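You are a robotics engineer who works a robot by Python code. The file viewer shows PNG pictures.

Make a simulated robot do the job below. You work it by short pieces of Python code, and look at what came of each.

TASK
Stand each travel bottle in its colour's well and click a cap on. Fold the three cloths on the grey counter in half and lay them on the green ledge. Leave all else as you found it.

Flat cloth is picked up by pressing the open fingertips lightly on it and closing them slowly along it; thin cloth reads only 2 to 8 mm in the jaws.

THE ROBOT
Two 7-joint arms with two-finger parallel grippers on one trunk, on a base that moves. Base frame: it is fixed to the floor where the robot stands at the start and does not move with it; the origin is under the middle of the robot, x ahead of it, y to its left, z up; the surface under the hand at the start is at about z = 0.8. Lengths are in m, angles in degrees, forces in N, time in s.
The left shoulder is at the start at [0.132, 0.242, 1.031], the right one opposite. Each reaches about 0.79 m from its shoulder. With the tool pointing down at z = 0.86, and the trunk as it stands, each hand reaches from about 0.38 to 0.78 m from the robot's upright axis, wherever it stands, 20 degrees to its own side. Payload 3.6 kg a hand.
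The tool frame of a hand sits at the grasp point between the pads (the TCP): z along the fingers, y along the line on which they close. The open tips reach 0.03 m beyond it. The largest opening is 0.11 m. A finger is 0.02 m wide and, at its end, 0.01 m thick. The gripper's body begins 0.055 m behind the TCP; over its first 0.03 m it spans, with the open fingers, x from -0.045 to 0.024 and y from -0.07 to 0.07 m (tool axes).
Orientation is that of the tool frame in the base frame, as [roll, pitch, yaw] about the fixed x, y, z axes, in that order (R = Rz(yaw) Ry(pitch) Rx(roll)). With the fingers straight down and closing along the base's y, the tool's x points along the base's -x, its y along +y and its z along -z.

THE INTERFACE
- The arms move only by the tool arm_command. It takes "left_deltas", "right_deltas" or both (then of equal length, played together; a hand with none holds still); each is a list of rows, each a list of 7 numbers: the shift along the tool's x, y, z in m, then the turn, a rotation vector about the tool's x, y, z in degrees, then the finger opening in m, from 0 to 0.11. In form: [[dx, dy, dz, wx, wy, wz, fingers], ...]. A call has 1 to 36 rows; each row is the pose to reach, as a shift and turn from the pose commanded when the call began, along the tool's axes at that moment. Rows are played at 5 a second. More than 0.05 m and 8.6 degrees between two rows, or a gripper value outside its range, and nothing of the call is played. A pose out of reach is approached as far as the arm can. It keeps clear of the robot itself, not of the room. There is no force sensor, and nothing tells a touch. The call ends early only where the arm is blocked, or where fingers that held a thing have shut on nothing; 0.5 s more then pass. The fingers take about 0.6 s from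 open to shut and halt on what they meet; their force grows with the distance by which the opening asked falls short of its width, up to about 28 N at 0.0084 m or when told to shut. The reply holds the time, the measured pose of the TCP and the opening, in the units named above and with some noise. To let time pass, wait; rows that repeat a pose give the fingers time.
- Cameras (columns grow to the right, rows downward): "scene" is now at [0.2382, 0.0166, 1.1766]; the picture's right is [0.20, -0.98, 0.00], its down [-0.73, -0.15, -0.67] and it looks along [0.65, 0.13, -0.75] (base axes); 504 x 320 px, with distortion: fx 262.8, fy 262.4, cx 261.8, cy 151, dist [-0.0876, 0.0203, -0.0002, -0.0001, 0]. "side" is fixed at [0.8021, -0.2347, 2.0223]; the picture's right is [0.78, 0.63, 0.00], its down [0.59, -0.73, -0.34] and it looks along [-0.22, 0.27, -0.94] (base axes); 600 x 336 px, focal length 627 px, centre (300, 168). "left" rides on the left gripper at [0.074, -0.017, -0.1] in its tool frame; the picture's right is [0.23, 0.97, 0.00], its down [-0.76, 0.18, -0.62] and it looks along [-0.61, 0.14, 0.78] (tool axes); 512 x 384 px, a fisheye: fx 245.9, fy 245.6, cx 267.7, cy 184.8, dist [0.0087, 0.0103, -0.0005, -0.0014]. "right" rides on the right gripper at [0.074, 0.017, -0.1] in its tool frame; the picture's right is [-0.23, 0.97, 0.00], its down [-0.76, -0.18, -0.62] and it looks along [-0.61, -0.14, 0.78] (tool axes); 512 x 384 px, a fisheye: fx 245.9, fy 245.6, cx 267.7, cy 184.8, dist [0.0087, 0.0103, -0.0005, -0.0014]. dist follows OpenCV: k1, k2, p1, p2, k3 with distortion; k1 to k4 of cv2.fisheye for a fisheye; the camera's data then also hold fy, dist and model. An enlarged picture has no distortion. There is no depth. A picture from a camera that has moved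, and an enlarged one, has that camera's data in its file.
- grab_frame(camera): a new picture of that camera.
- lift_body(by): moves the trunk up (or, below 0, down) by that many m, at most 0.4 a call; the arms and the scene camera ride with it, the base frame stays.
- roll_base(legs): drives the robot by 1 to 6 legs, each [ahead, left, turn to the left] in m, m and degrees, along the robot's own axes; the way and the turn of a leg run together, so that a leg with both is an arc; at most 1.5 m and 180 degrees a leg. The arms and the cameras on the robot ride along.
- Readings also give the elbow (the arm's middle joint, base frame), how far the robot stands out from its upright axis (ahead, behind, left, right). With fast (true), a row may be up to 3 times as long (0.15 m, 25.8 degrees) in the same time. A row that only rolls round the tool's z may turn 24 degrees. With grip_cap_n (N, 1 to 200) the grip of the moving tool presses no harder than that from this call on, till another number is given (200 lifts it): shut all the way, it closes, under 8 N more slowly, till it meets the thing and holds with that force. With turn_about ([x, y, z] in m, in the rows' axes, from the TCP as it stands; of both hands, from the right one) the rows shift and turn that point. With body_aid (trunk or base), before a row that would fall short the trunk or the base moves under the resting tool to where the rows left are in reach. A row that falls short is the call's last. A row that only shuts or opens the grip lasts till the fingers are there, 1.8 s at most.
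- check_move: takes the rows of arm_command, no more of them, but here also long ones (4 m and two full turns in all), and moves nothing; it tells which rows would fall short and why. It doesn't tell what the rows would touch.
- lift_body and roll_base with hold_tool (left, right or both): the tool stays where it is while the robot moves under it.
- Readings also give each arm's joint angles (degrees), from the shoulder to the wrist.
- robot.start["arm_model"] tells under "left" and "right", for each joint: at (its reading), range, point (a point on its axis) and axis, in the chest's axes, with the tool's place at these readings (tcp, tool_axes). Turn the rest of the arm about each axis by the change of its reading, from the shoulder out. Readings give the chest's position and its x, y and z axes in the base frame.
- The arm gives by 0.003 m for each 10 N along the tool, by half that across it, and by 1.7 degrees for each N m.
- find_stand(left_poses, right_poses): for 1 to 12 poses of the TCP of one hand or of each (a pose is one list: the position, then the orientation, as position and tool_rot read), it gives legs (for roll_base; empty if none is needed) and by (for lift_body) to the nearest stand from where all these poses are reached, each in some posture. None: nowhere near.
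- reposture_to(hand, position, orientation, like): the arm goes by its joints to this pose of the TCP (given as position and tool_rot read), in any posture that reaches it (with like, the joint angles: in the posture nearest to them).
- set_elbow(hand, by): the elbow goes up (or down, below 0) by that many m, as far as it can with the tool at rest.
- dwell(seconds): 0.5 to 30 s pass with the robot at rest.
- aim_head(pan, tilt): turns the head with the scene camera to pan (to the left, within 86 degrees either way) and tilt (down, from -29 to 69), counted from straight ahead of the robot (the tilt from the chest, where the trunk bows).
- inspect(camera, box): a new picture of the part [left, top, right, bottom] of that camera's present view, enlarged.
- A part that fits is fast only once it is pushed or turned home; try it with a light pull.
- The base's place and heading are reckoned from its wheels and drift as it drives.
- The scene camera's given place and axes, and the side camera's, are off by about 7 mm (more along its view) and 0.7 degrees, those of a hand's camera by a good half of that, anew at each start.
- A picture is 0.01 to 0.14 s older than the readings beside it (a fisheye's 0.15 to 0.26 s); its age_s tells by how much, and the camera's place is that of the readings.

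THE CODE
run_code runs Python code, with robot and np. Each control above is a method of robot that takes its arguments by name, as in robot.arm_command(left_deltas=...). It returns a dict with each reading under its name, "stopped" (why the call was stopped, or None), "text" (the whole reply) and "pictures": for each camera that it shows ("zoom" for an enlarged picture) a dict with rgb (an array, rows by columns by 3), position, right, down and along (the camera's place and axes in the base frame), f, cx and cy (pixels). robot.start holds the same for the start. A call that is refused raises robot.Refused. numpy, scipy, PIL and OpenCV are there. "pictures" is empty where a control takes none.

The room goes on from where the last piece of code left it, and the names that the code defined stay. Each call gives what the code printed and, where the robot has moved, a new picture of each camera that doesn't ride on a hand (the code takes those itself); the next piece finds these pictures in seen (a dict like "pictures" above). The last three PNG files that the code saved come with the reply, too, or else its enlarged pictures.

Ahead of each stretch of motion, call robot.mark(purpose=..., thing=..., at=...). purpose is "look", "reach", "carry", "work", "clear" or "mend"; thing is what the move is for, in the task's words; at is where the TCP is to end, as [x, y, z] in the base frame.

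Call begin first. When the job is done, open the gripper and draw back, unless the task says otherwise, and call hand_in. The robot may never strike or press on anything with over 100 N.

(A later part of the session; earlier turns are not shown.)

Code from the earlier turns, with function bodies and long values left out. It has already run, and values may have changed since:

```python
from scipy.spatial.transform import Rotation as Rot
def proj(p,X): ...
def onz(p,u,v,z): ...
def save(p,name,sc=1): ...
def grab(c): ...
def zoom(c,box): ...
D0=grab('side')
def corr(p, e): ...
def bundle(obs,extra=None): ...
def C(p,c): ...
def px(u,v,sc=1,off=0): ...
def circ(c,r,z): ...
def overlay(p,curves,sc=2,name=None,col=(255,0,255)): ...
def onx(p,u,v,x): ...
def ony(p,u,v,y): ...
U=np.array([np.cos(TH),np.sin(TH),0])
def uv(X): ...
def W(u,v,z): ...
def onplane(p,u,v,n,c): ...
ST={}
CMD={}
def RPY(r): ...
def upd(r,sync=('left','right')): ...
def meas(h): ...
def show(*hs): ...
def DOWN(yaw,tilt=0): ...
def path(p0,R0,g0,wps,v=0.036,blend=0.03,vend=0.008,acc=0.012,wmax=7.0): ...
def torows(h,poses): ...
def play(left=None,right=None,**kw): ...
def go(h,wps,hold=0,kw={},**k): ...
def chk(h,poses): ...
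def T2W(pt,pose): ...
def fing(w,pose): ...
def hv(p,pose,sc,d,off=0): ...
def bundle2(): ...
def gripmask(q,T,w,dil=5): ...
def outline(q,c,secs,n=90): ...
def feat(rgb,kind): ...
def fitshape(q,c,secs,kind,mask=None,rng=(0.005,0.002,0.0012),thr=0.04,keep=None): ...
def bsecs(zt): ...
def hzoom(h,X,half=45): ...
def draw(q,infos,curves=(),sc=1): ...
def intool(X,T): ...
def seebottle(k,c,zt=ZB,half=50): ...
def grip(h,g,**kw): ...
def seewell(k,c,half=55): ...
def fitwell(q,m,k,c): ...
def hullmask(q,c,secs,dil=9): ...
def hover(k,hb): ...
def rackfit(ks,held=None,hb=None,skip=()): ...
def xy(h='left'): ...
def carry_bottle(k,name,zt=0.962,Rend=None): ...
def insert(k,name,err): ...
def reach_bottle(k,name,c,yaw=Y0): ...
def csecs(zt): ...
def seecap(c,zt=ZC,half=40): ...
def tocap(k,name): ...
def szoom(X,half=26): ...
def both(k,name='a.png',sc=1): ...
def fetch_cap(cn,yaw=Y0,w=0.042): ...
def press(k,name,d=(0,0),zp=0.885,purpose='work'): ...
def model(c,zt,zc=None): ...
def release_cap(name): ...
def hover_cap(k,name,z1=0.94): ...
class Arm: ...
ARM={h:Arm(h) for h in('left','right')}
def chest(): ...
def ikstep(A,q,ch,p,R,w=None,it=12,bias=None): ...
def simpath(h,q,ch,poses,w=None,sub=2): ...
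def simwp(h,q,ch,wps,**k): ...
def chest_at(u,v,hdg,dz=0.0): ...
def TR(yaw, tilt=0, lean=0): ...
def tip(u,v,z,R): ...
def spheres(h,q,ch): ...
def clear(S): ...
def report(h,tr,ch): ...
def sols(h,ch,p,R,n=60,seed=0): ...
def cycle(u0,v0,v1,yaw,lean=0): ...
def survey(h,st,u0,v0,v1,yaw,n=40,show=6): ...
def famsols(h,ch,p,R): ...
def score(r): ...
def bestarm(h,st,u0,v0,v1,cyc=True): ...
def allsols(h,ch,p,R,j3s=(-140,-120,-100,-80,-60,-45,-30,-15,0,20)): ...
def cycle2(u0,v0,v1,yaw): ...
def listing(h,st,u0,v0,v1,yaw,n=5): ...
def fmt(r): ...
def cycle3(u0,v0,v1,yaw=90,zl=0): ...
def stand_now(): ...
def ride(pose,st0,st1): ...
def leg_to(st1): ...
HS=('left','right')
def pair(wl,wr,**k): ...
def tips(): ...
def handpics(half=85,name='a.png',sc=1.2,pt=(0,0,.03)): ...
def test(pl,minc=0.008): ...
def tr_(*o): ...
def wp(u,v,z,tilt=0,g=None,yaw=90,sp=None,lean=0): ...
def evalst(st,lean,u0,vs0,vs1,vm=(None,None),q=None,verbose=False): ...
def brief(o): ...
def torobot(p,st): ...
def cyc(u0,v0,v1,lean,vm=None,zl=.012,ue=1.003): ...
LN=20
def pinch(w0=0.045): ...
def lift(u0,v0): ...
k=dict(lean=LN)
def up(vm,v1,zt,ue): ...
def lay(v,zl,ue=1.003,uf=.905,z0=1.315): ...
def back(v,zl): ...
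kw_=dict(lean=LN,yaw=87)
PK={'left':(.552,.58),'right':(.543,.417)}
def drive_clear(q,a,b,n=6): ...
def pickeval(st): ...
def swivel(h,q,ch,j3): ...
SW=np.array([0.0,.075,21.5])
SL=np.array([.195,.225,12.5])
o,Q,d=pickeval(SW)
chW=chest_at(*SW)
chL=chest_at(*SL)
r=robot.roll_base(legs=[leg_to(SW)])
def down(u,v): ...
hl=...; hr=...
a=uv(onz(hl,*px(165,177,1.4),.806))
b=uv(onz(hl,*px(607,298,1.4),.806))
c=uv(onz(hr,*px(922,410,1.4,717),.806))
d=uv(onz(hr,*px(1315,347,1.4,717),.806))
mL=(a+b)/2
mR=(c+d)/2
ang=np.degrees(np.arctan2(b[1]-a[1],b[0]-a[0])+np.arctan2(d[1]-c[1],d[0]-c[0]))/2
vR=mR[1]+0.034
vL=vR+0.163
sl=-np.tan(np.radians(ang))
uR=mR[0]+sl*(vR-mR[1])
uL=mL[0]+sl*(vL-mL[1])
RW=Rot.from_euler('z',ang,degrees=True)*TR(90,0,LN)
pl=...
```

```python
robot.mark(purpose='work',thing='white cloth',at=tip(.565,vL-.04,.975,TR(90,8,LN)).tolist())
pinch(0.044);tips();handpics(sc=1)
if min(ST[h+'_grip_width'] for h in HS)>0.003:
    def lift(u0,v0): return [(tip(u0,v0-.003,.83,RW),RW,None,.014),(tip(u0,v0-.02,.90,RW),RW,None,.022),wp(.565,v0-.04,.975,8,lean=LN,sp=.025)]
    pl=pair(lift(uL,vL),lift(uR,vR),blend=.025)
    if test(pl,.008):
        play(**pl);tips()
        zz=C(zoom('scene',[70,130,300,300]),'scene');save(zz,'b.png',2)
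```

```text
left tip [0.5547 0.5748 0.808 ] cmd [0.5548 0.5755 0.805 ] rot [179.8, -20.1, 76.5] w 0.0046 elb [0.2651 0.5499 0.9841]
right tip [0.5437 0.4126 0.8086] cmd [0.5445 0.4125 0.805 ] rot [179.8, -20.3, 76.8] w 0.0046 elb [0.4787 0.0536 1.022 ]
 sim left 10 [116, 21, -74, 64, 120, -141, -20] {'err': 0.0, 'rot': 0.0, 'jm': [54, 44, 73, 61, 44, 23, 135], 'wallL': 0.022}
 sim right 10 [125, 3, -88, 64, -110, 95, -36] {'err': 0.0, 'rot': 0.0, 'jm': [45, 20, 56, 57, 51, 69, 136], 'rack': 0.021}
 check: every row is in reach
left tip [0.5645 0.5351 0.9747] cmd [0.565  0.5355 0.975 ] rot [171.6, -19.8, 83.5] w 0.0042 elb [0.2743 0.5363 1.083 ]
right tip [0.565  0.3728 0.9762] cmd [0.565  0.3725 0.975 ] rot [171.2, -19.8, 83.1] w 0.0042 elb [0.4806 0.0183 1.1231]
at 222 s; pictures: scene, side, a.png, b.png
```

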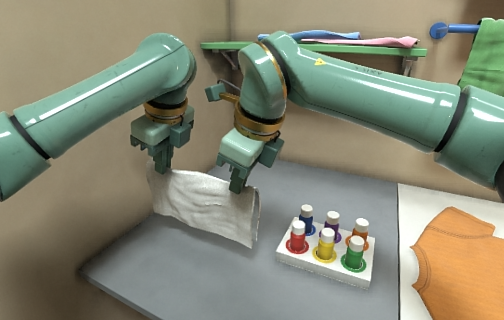

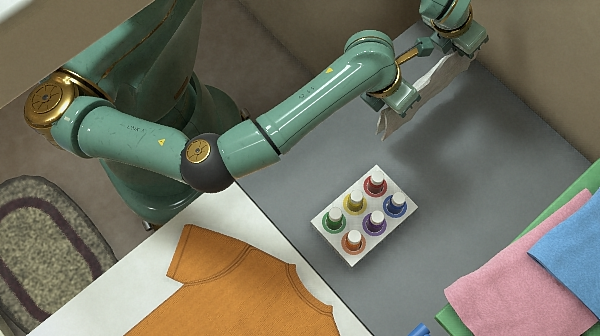

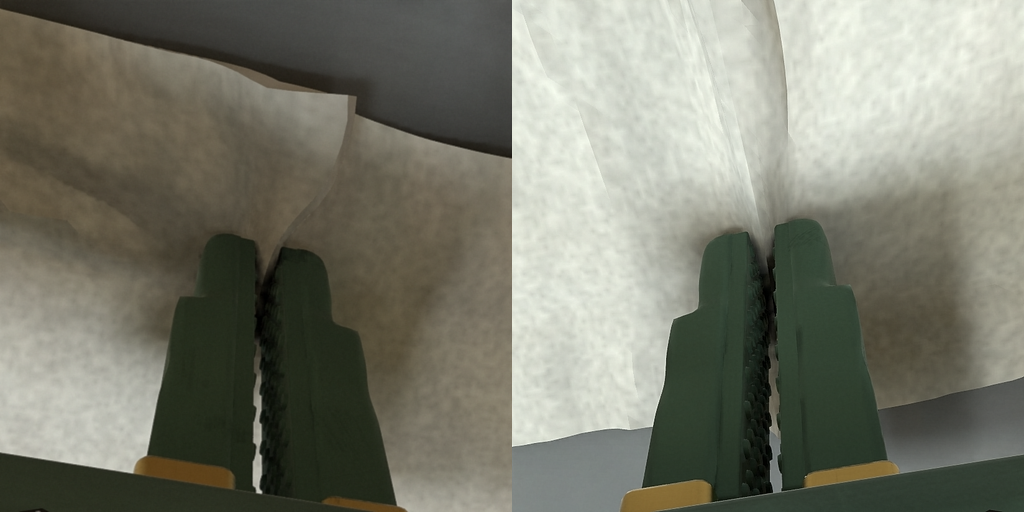

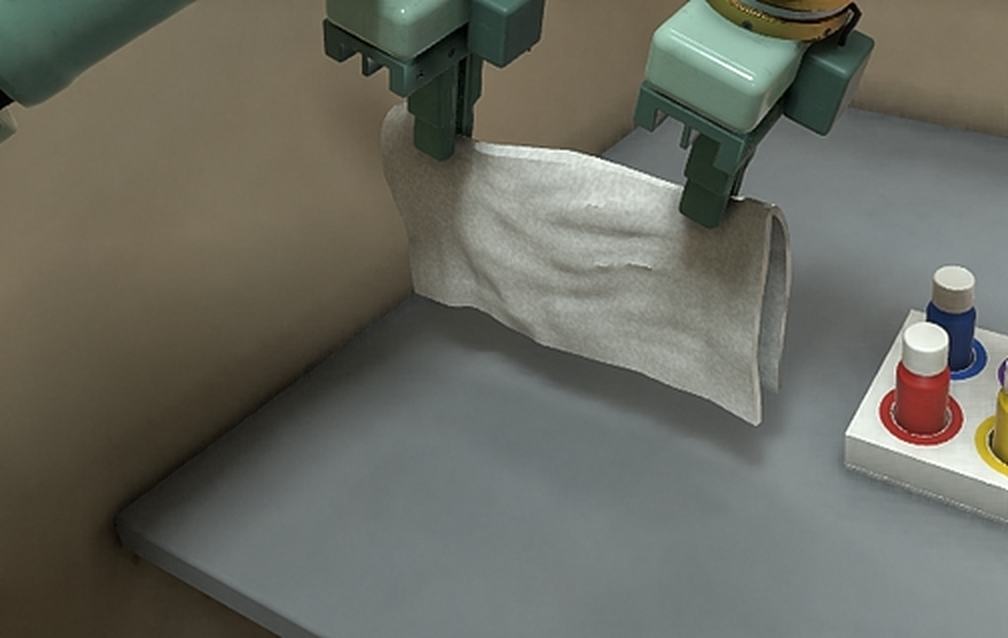

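```python
for n,(u,v) in dict(NL=(415,292),NR=(758,426),FR=(778,393),Nmid=(560,347),topL=(395,105),topR=(775,205)).items():
    print(n,[uv(onplane(zz,*px(u,v,2),U,x)).round(3) for x in(.56,.572)])
vL,vR=.566,.403;sW=stand_now();wl={}
for h,v in(('left',vL),('right',vR)):
    p,R=ride(wp(.93,v,1.36,88,**k),SL,sW);t=uv(T2W([0,0,.03],CMD[h]))
    wl[h]=[wp(.60,t[1]-.005,1.15,42,**k),(p,R,None)]
pl=pair(wl['left'],wl['right'],v=.034,blend=.08)
robot.mark(purpose='carry',thing='white cloth',at=tip(.905,vL,1.23,TR(90,62,LN)).tolist())
if test(pl):
    play(**pl);tips();print(ST['left_joint angles'])
    q=np.array(ST['left_joint angles']);q1,_=swivel('left',q,chest(),-22);dz=ARM['left'].fk(q1,chest())[2][3][2]-ARM['left'].fk(q,chest())[2][3][2];print(dz)
    r=robot.set_elbow(hand='left',by=float(round(dz,3)));upd(r,sync=());tips();print(ST['left_joint angles'],r['stopped'])
    print(drive_clear({h:np.array(ST[h+'_joint angles']) for h in HS},sW,SL))
```

```text
NL [array([0.56 , 0.583, 0.859]), array([0.572, 0.598, 0.846])]
NR [array([0.56 , 0.345, 0.844]), array([0.572, 0.351, 0.831])]
FR [array([0.56 , 0.333, 0.871]), array([0.572, 0.339, 0.859])]
Nmid [array([0.56 , 0.473, 0.853]), array([0.572, 0.484, 0.84 ])]
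topL [array([0.56 , 0.568, 0.99 ]), array([0.572, 0.583, 0.982])]
topR [array([0.56 , 0.334, 0.984]), array([0.572, 0.339, 0.976])]
 sim left 14 [133, 12, -59, 52, 49, -77, -28] {'err': 0.0, 'rot': 0.0, 'jm': [37, 35, 74, 50, 45, 25, 143], 'wallL': 0.047}
 sim right 14 [148, -3, -92, 44, -139, 61, -50] {'err': 0.0, 'rot': 0.0, 'jm': [21, 20, 54, 42, 25, 68, 122]}
 check: every row is in reach
left tip [0.6711 0.5284 1.36  ] cmd [0.6709 0.5296 1.36  ] rot [91.8, -0.9, 109.3] w 0.0042 elb [0.2728 0.4862 1.1741]
right tip [0.696  0.3686 1.3599] cmd [0.6961 0.3686 1.36  ] rot [91.8, -0.6, 109.3] w 0.0042 elb [0.4107 0.0229 1.2332]
[132.7, 12.1, -59.4, 52.2, 48.6, -77.5, -28.1]
-0.04222181706294226
left tip [0.6709 0.5297 1.3597] cmd [0.6709 0.5296 1.36  ] rot [91.9, -0.7, 109.4] w 0.0042 elb [0.3071 0.4516 1.136 ]
right tip [0.6965 0.3687 1.3596] cmd [0.6961 0.3686 1.36  ] rot [91.9, -0.7, 109.3] w 0.0042 elb [0.4129 0.0231 1.2311]
[122.8, 1.7, -26.8, 52.2, 25.7, -82.4, -42.3] None
{'left': {'wallL': 0.027}, 'right': {}}
at 228 s; pictures: scene, side
```

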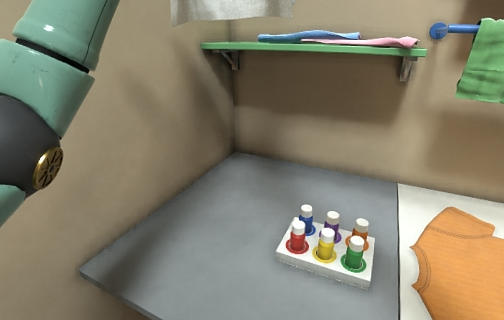

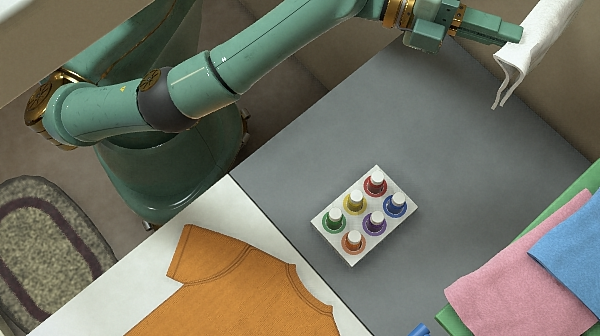

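```python
SL=np.array([.195,.223,12.5])
r=robot.roll_base(legs=[leg_to(SL)]);upd(r);print(stand_now(),r['stopped']);tips()
zz=C(zoom('scene',[60,0,460,320]),'scene');save(zz,'b.png',2)
hl=hzoom('left',W(.98,.6,1.25),170);hr=hzoom('right',W(.98,.42,1.25),170);save(np.hstack([hl['rgb'],hr['rgb']]),'a.png',1.2)
```

```text
[ 0.1942  0.2183 12.2   ] None
left tip [0.9314 0.5638 1.3604] cmd [0.9314 0.5638 1.3604] rot [91.8, -0.6, 100.4] w 0.0042 elb [0.5603 0.5431 1.1361]
right tip [0.9314 0.401  1.3601] cmd [0.9314 0.401  1.3601] rot [91.9, -0.6, 100.3] w 0.0042 elb [0.598  0.104  1.2312]
at 234 s; pictures: scene, side, b.png, a.png
```

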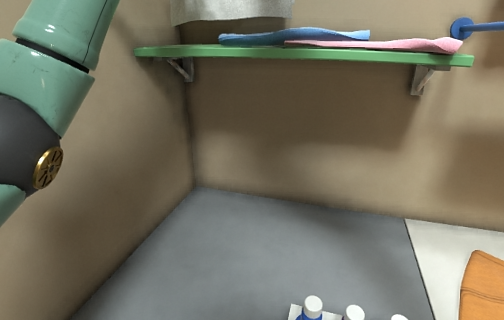

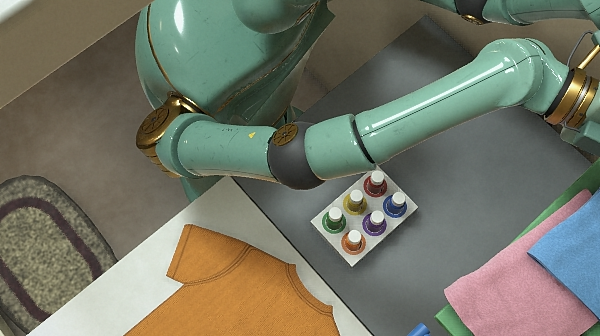

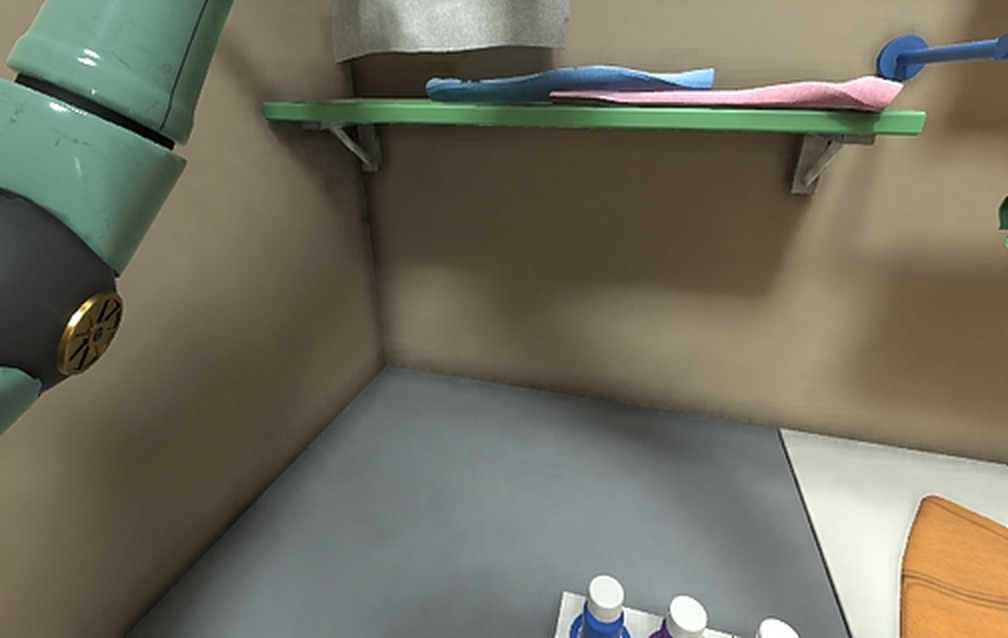

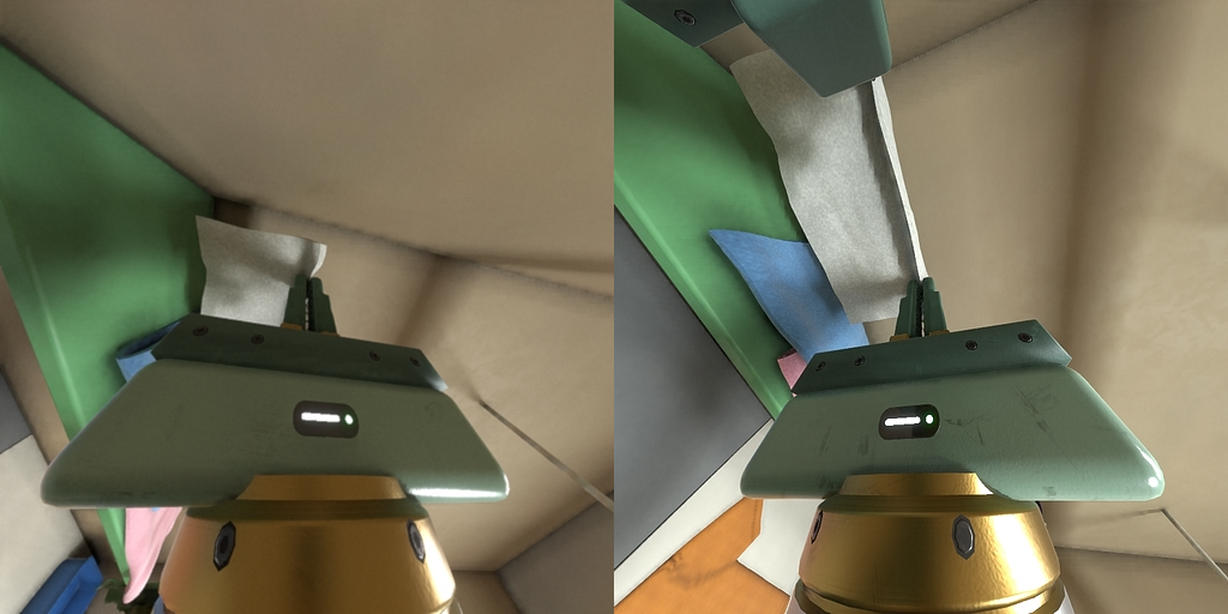

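```python
print('FL',uv(onplane(zz,*px(264,103,2),U,.868)),'FR',uv(onplane(zz,*px(924,113,2),U,.868)),'corner',uv(onz(zz,*px(385,365,2),.801)),'kFL',uv(onz(zz,*px(563,592,2),.8266)))
print('BL',tr_((zz,*px(358,98,2)),(hl,*px(214,196,1.2))),'NL',tr_((zz,*px(336,62,2)),(hl,*px(196,216,1.2))))
def lay2(v,zl,ue): return [wp(ue,v,1.345,96,sp=.022,**k),wp(ue,v,1.315+zl*.3,91,sp=.016,**k),wp(ue-.044,v,1.266+zl*.7,75,sp=.016,**k),wp(.903,v,1.221+zl,62,sp=.016,**k)]
vL,vR=.566,.402
for ue in(1.001,.996,.99):
    pl=pair(lay2(vL,.007,ue),lay2(vR,.028,ue),blend=.012)
    if test(pl): break
else: raise Exception('no plan')
print(ue)
play(**pl);tips();handpics(150,pt=(0,0,.06))
```

```text
FL [0.868  0.6445 1.1981] FR [0.868  0.0937 1.1951] corner [1.0366 0.6498 0.801 ] kFL [0.7116 0.3089 0.8266]
BL (array([1.0477, 0.6477, 1.1996]), [0.0013, 0.0013]) NL (array([0.946 , 0.6055, 1.2386]), [0.0037, 0.0037])
 sim left 14 [112, -1, -17, 65, 39, -119, -40] {'err': 0.0, 'rot': 0.0, 'jm': [43, 20, 111, 25, 125, 45, 128], 'wallL': 0.031, 'ledge': 0.025}
 sim right 14 [146, 1, -90, 53, -128, 80, -54] {'err': 0.0, 'rot': 0.0, 'jm': [23, 13, 55, 22, 22, 84, 116], 'ledge': 0.04}
 check: every row is in reach
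1.001
left tip [0.9037 0.5659 1.2274] cmd [0.903 0.566 1.228] rot [116.2, -9.1, 98.2] w 0.0042 elb [0.5758 0.5345 1.0759]
right tip [0.9035 0.4028 1.2485] cmd [0.903 0.402 1.249] rot [116.4, -9.2, 98.5] w 0.0042 elb [0.61   0.0881 1.2241]
at 237 s; pictures: scene, side, a.png
```

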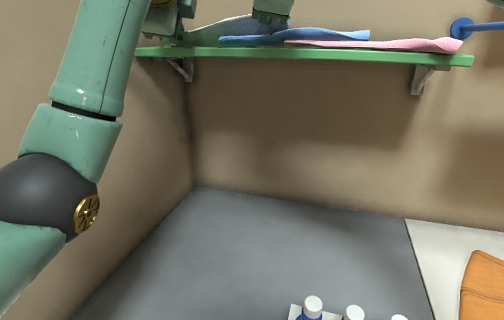

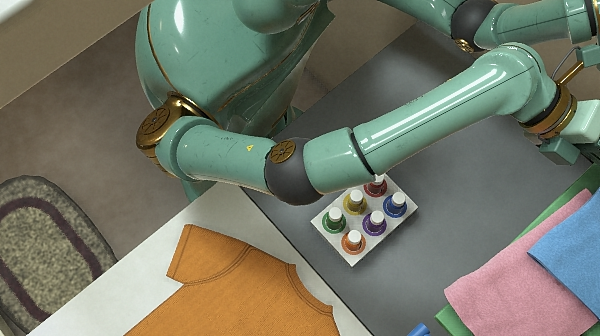

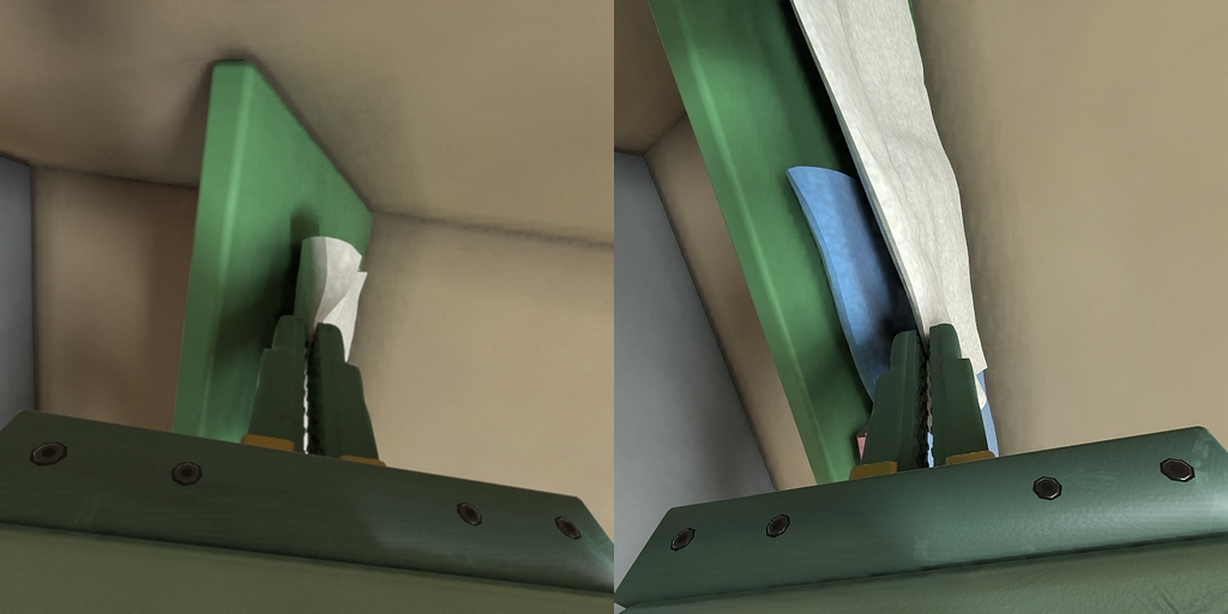

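```python
robot.mark(purpose='clear',thing='white cloth',at=tip(.81,vL-.09,1.33,TR(90,66,LN)).tolist())
def back(v,zl): return [wp(.868,v-.012,1.228+zl,62,sp=.014,**k),wp(.835,v-.04,1.28,62,sp=.025,**k),wp(.81,v-.09,1.33,66,g=.06,sp=.025,**k)]
for h in HS: CMD[h][2]=0.02
pl=pair(back(vL,.007),back(vR,.028),blend=.015)
if test(pl):
    play(**{h:[(CMD[h][0],CMD[h][1],0.02)] for h in HS})
    play(**pl);tips()
    hl=hzoom('left',W(.96,.53,1.2),75);hr=hzoom('right',W(.96,.33,1.2),100);save(np.hstack([hl['rgb'],hr['rgb']]),'a.png',1.4)
    zd=C(zoom('side',[420,150,600,336]),'side');save(zd,'b.png',1.4)
    zz=C(zoom('scene',[120,5,490,90]),'scene');save(zz,'c.png',2.4)
```

```text
sim left 10 [123, -16, -7, 70, 40, -144, -28] {'err': 0.0, 'rot': 0.0, 'jm': [47, 7, 132, 66, 122, 20, 132], 'wallL': 0.035}
 sim right 10 [160, 17, -89, 76, -126, 91, -53] {'err': 0.0, 'rot': 0.0, 'jm': [10, 25, 56, 54, 36, 73, 119]}
 check: every row is in reach
left tip [0.8098 0.4762 1.3297] cmd [0.81  0.476 1.33 ] rot [112.6, -8.2, 98.8] w 0.06 elb [0.5644 0.4586 1.1361]
right tip [0.8098 0.3117 1.3304] cmd [0.81  0.312 1.33 ] rot [112.9, -8.2, 98.9] w 0.06 elb [ 0.5711 -0.0119  1.2752]
at 241 s; pictures: scene, side, a.png, b.png, c.png
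```

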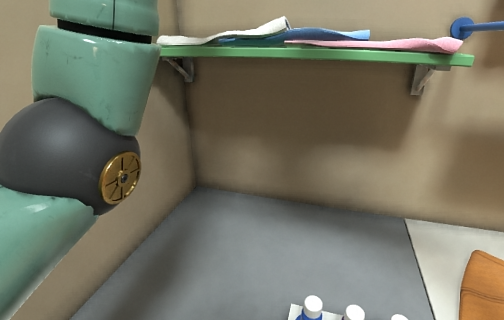

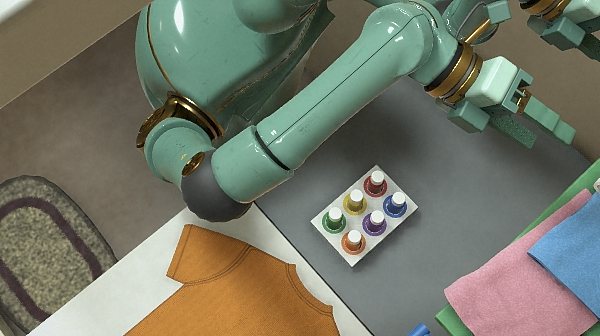

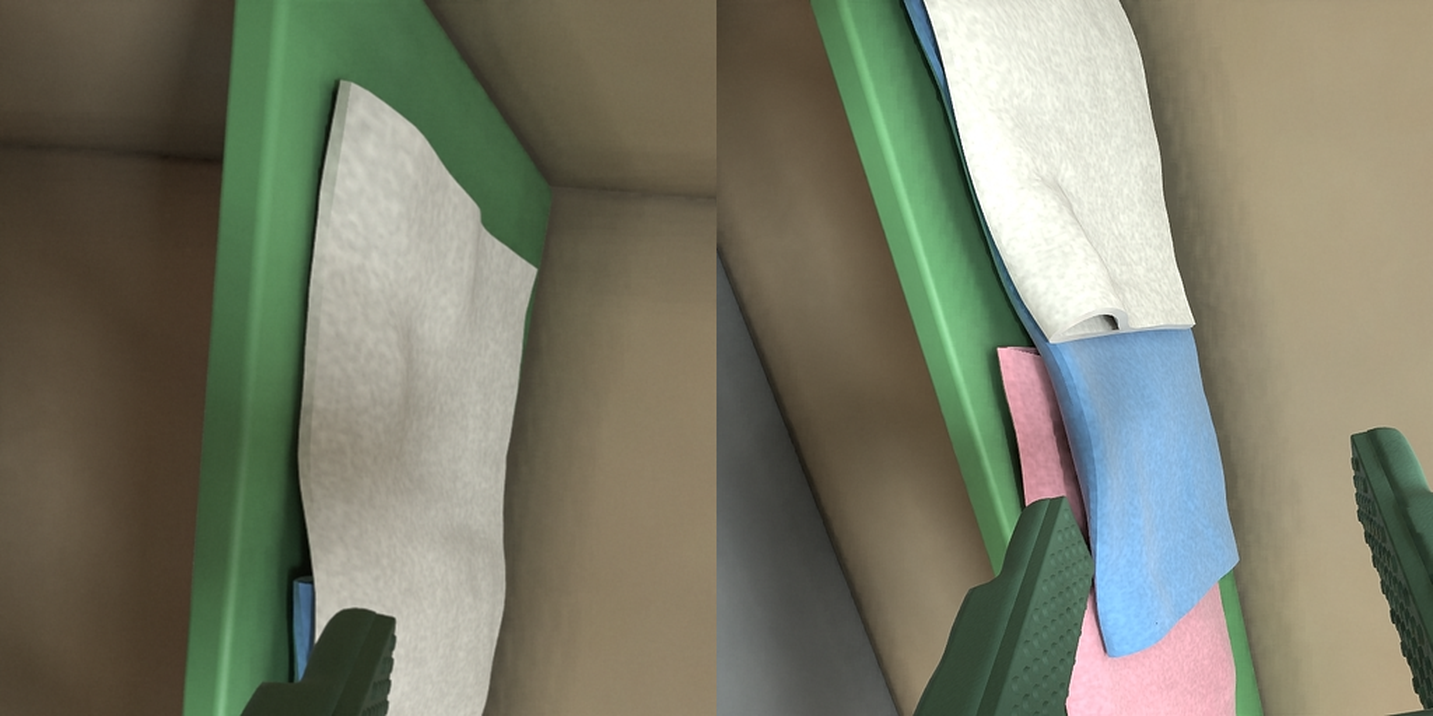

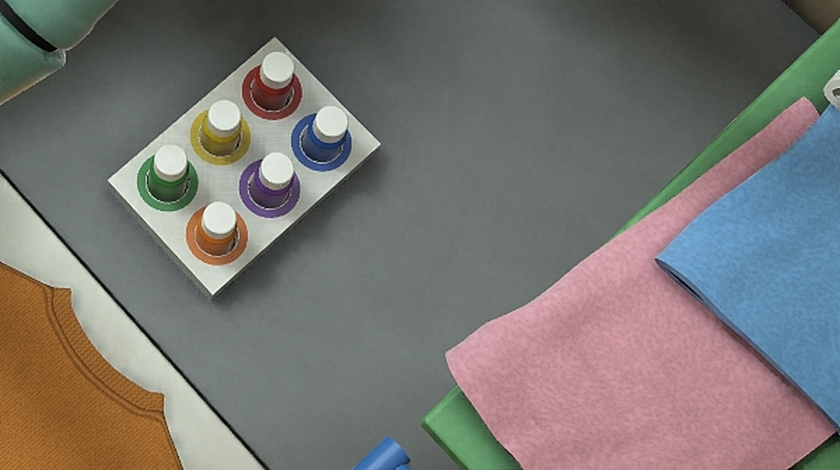

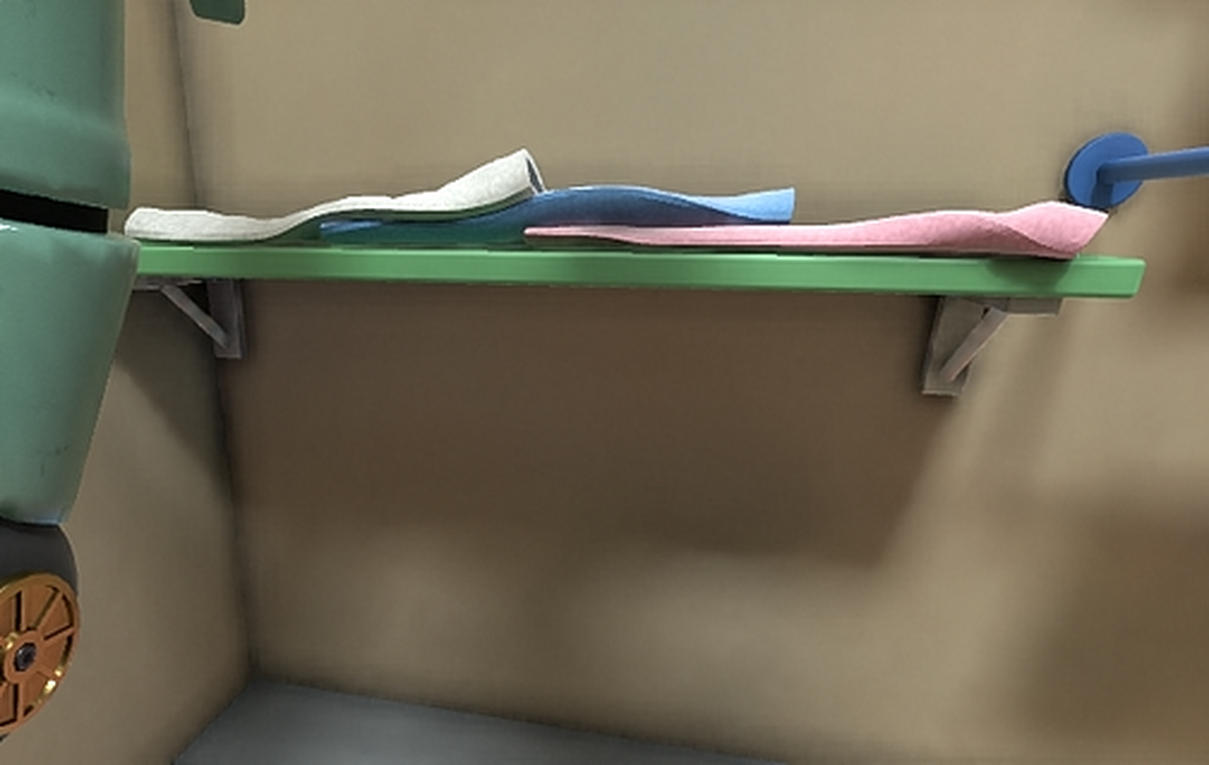

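```python
h2=hzoom('right',W(.97,.37,1.23),42);h1=hzoom('left',W(.97,.60,1.205),45);save(np.hstack([h1['rgb'],h2['rgb']]),'a.png',1.4)
z2=C(zoom('scene',[235,5,325,55]),'scene');save(z2,'b.png',2)
print('hump',tr_((zz,*px(527,149,2.4)),(hr,*px(1113,308,1.4,717))))
print('foldR',tr_((zz,*px(525,194,2.4)),(hr,*px(1052,343,1.4,717))))
for z in(1.215,1.225,1.235): print('topR',z,uv(onz(hr,*px(1194,325,1.4,717),z)),'blue topR',uv(onz(hr,*px(1239,560,1.4,717),z)))
for z in(1.205,1.21,1.215): print('topL',z,uv(onz(hl,*px(538,268,1.4),z)),'foldL',uv(onz(hl,*px(345,81,1.4),z)))
```

```text
hump (array([0.9142, 0.3717, 1.2461]), [0.001, 0.001])
foldR (array([0.8998, 0.3669, 1.2241]), [0.0014, 0.0014])
topR 1.215 [1.0287 0.3686 1.215 ] blue topR [1.0229 0.2366 1.215 ]
topR 1.225 [1.0108 0.3671 1.225 ] blue topR [1.0053 0.2419 1.225 ]
topR 1.235 [0.9929 0.3656 1.235 ] blue topR [0.9876 0.2472 1.235 ]
topL 1.205 [1.0339 0.6151 1.205 ] foldL [0.8942 0.608  1.205 ]
topL 1.21 [1.0232 0.6116 1.21  ] foldL [0.8876 0.6048 1.21  ]
topL 1.215 [1.0125 0.6082 1.215 ] foldL [0.881  0.6015 1.215 ]
at 241 s; pictures: a.png, b.png
```

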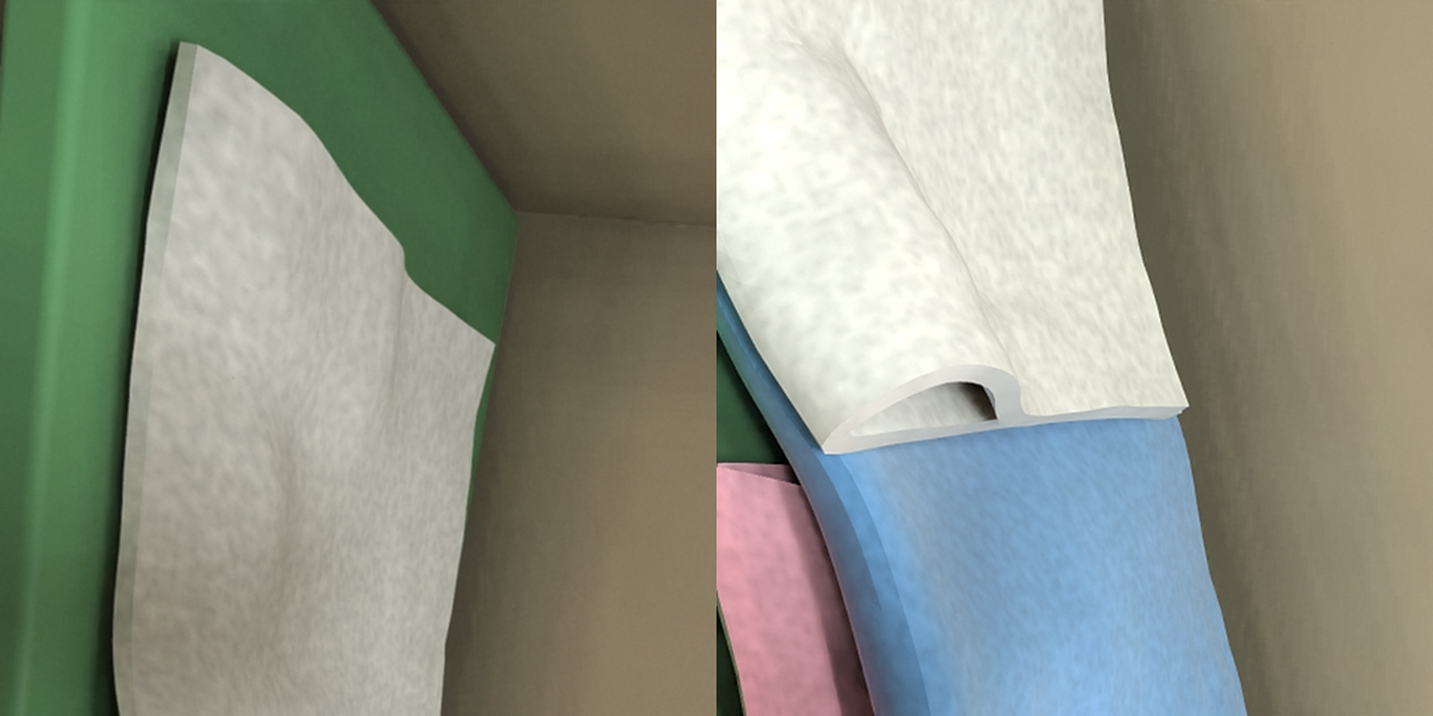

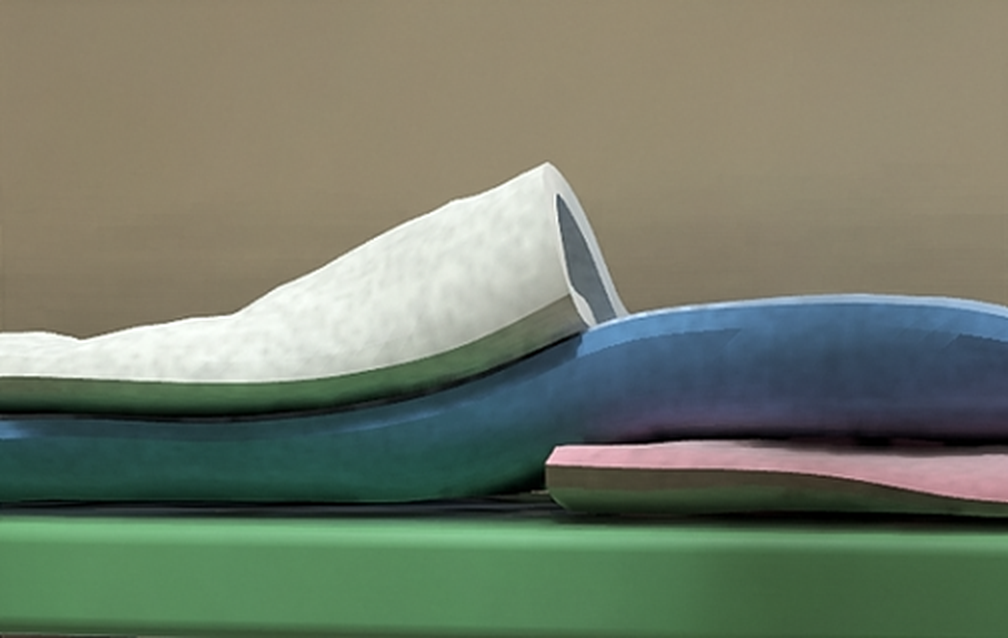

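```python
pat=[wp(.90,.384,1.285,57,g=0.0,sp=.025,**k),wp(.926,.384,1.268,56,sp=.015,**k),wp(.917,.384,1.241,56,sp=.008,**k)]
A_=dict(left=path(*CMD['left'],pat,blend=.015),right=path(*CMD['right'],[wp(.79,.2,1.31,60,g=.11,**k)]))
B_=dict(right=path(*CMD['right'],pat,blend=.015),left=path(*CMD['left'],[wp(.84,.555,1.34,70,g=.11,**k)]))
for pl in(A_,B_):
    N=max(len(x) for x in pl.values())
    for h in pl: pl[h]=pl[h]+[pl[h][-1]]*(N-len(pl[h]))
    print(test(pl))
```

```text
sim left 12 [138, -21, -40, 18, 51, -104, -31] {'err': 0.0189, 'rot': 1.5, 'jm': [25, 0, 107, 5, 113, 22, 136], 'ledge': 0.052}
 sim right 12 [163, 36, -88, 91, -119, 97, -59] {'err': 0.0, 'rot': 0.0, 'jm': [7, 42, 58, 53, 39, 67, 113]}
 check: left hand would fall short: row 6, 7, 8, 9, 10, 11 (row 6: joint 2 at its end (1 is at the shoulder); short by 0.007 m and 0.0 degrees; the last pose is in reach with the trunk moved by 0.1 m; with body_aid the robot looks for a place from which the rows are in reach)
False
 sim right 12 [146, 0, -90, 46, -121, 82, -62] {'err': 0.0, 'rot': 0.0, 'jm': [11, 17, 57, 29, 39, 74, 101], 'ledge': 0.052}
 sim left 12 [123, -3, -12, 67, 41, -127, -38] {'err': 0.0, 'rot': 0.0, 'jm': [47, 9, 135, 65, 123, 22, 134], 'wallL': 0.042}
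 check: every row is in reach
True
at 241 s; pictures: scene, side
```

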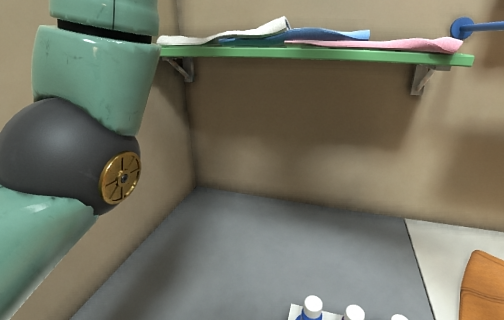

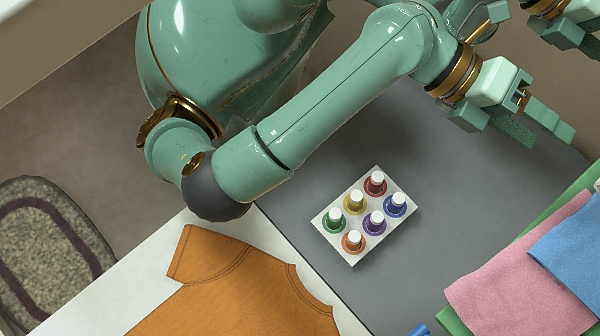

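```python
robot.mark(purpose='work',thing='white cloth',at=pat[-1][0].tolist())
play(**B_);tips()
a=zoom('scene',[235,5,325,55])
robot.mark(purpose='clear',thing='white cloth',at=tip(.81,.33,1.33,TR(90,66,LN)).tolist())
go('right',[wp(.91,.382,1.272,57,sp=.015,**k),wp(.81,.33,1.33,66,g=.11,sp=.028,**k)],blend=.015);tips()
b=zoom('scene',[235,5,325,55]);save(np.hstack([a['rgb'],b['rgb']]),'b.png',1.3)
hr=hzoom('right',W(.97,.37,1.22),70);hl=hzoom('left',W(.96,.56,1.21),75);save(np.hstack([hl['rgb'],hr['rgb']]),'a.png',1.3)
```

```text
left tip [0.8403 0.5556 1.3401] cmd [0.84  0.555 1.34 ] rot [109.2, -6.8, 99.4] w 0.1098 elb [0.5628 0.5222 1.1392]
right tip [0.9167 0.384  1.2408] cmd [0.917 0.384 1.241] rot [122.3, -11.1, 97.0] w 0.0 elb [0.6107 0.09   1.2222]
left tip [0.84   0.5558 1.3401] cmd [0.84  0.555 1.34 ] rot [109.2, -6.8, 99.4] w 0.1098 elb [0.5628 0.5222 1.1392]
right tip [0.8094 0.3297 1.3307] cmd [0.81 0.33 1.33] rot [112.4, -8.2, 98.9] w 0.1098 elb [0.5712 0.0042 1.2751]
at 246 s; pictures: scene, side, b.png, a.png
```

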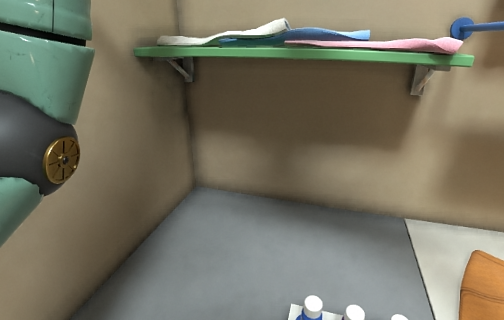

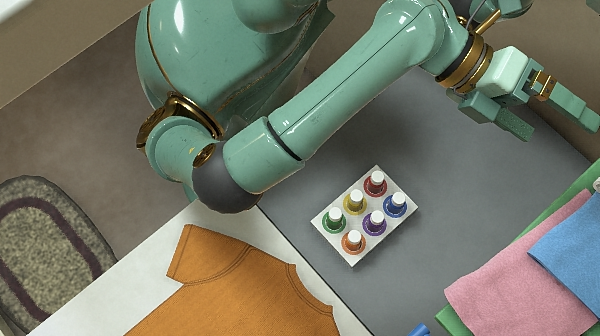

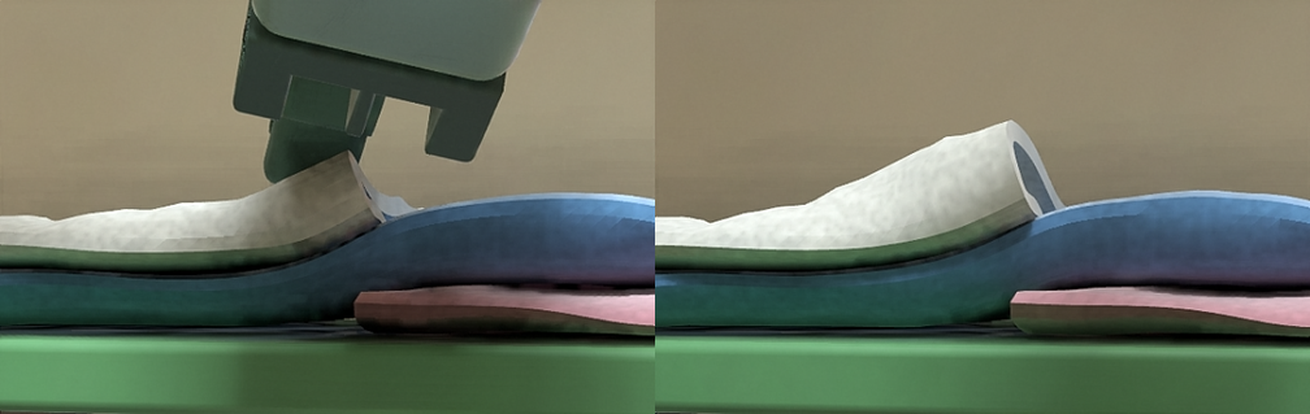

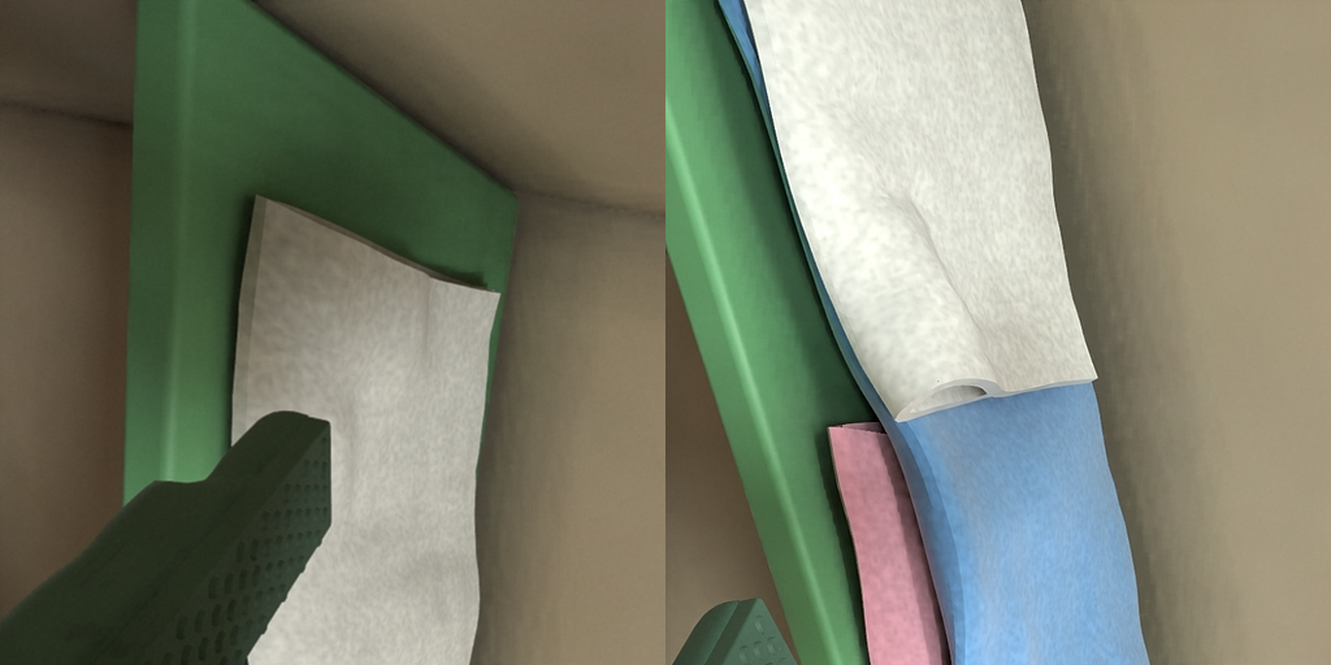

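```python
robot.mark(purpose='clear',thing='green ledge',at=(CMD['left'][0]-0.15*np.array([1,0.05,0])).tolist())
r=robot.roll_base(legs=[[-0.15,0,0]]);upd(r);tips();print(r['stopped'])
save(szoom([0.68,0.105,0.85],38),'a.png',1.6)
p=grab('scene');u=proj(C(p,'scene'),[W(.87,.65,1.27),W(.87,.07,1.15)]);save(zoom('scene',[u[0,0]-5,max(0,u[0,1]),min(504,u[1,0]+5),u[1,1]]),'b.png',2.2)
```

```text
left tip [0.6913 0.5215 1.3398] cmd [0.6913 0.5215 1.3398] rot [109.0, -6.8, 99.2] w 0.1098 elb [0.4142 0.4888 1.137 ]
right tip [0.6618 0.2961 1.3299] cmd [0.6618 0.2961 1.3299] rot [112.5, -8.2, 98.8] w 0.1098 elb [ 0.4219 -0.0291  1.2751]
None
at 248 s; pictures: scene, side, a.png, b.png
```

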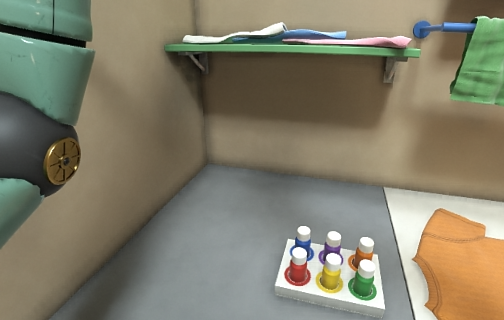

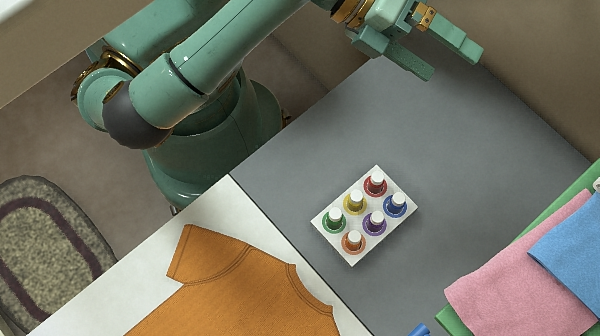

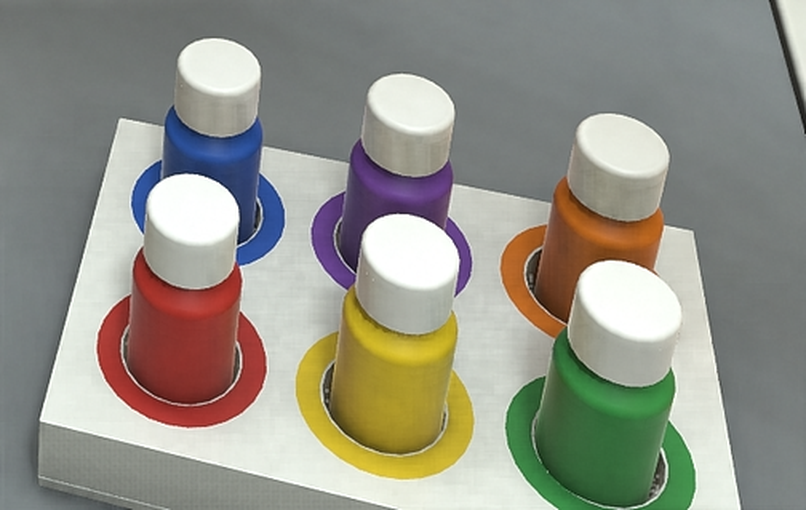

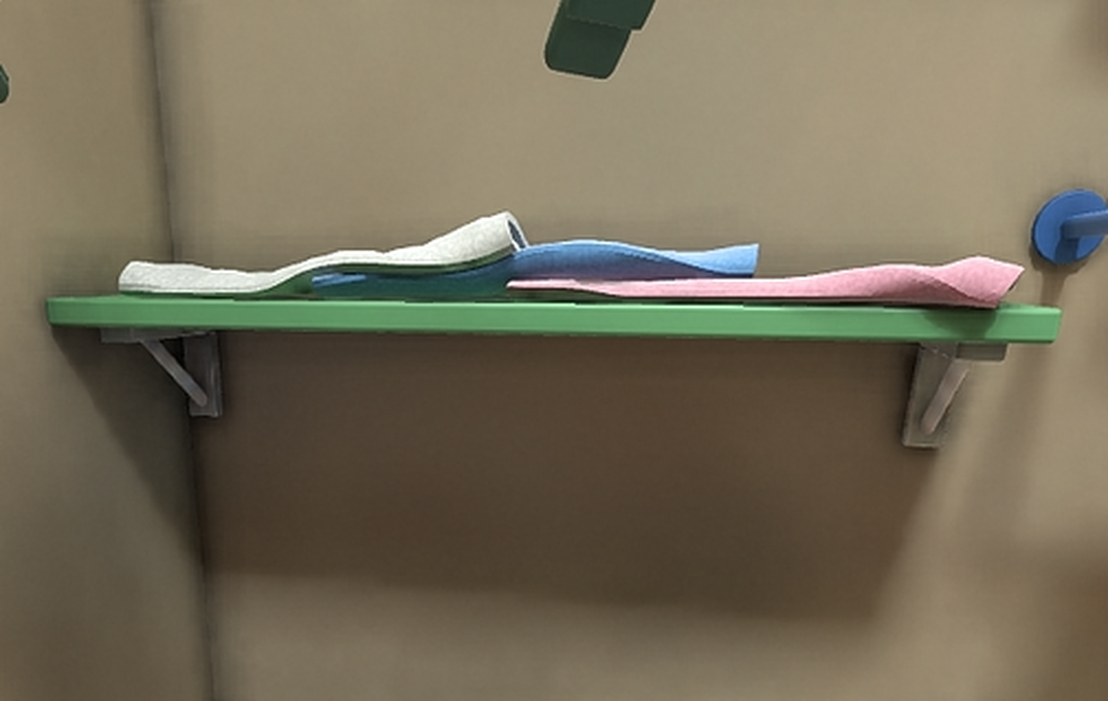

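Request:
hand_in()

```text
Handed in.
```

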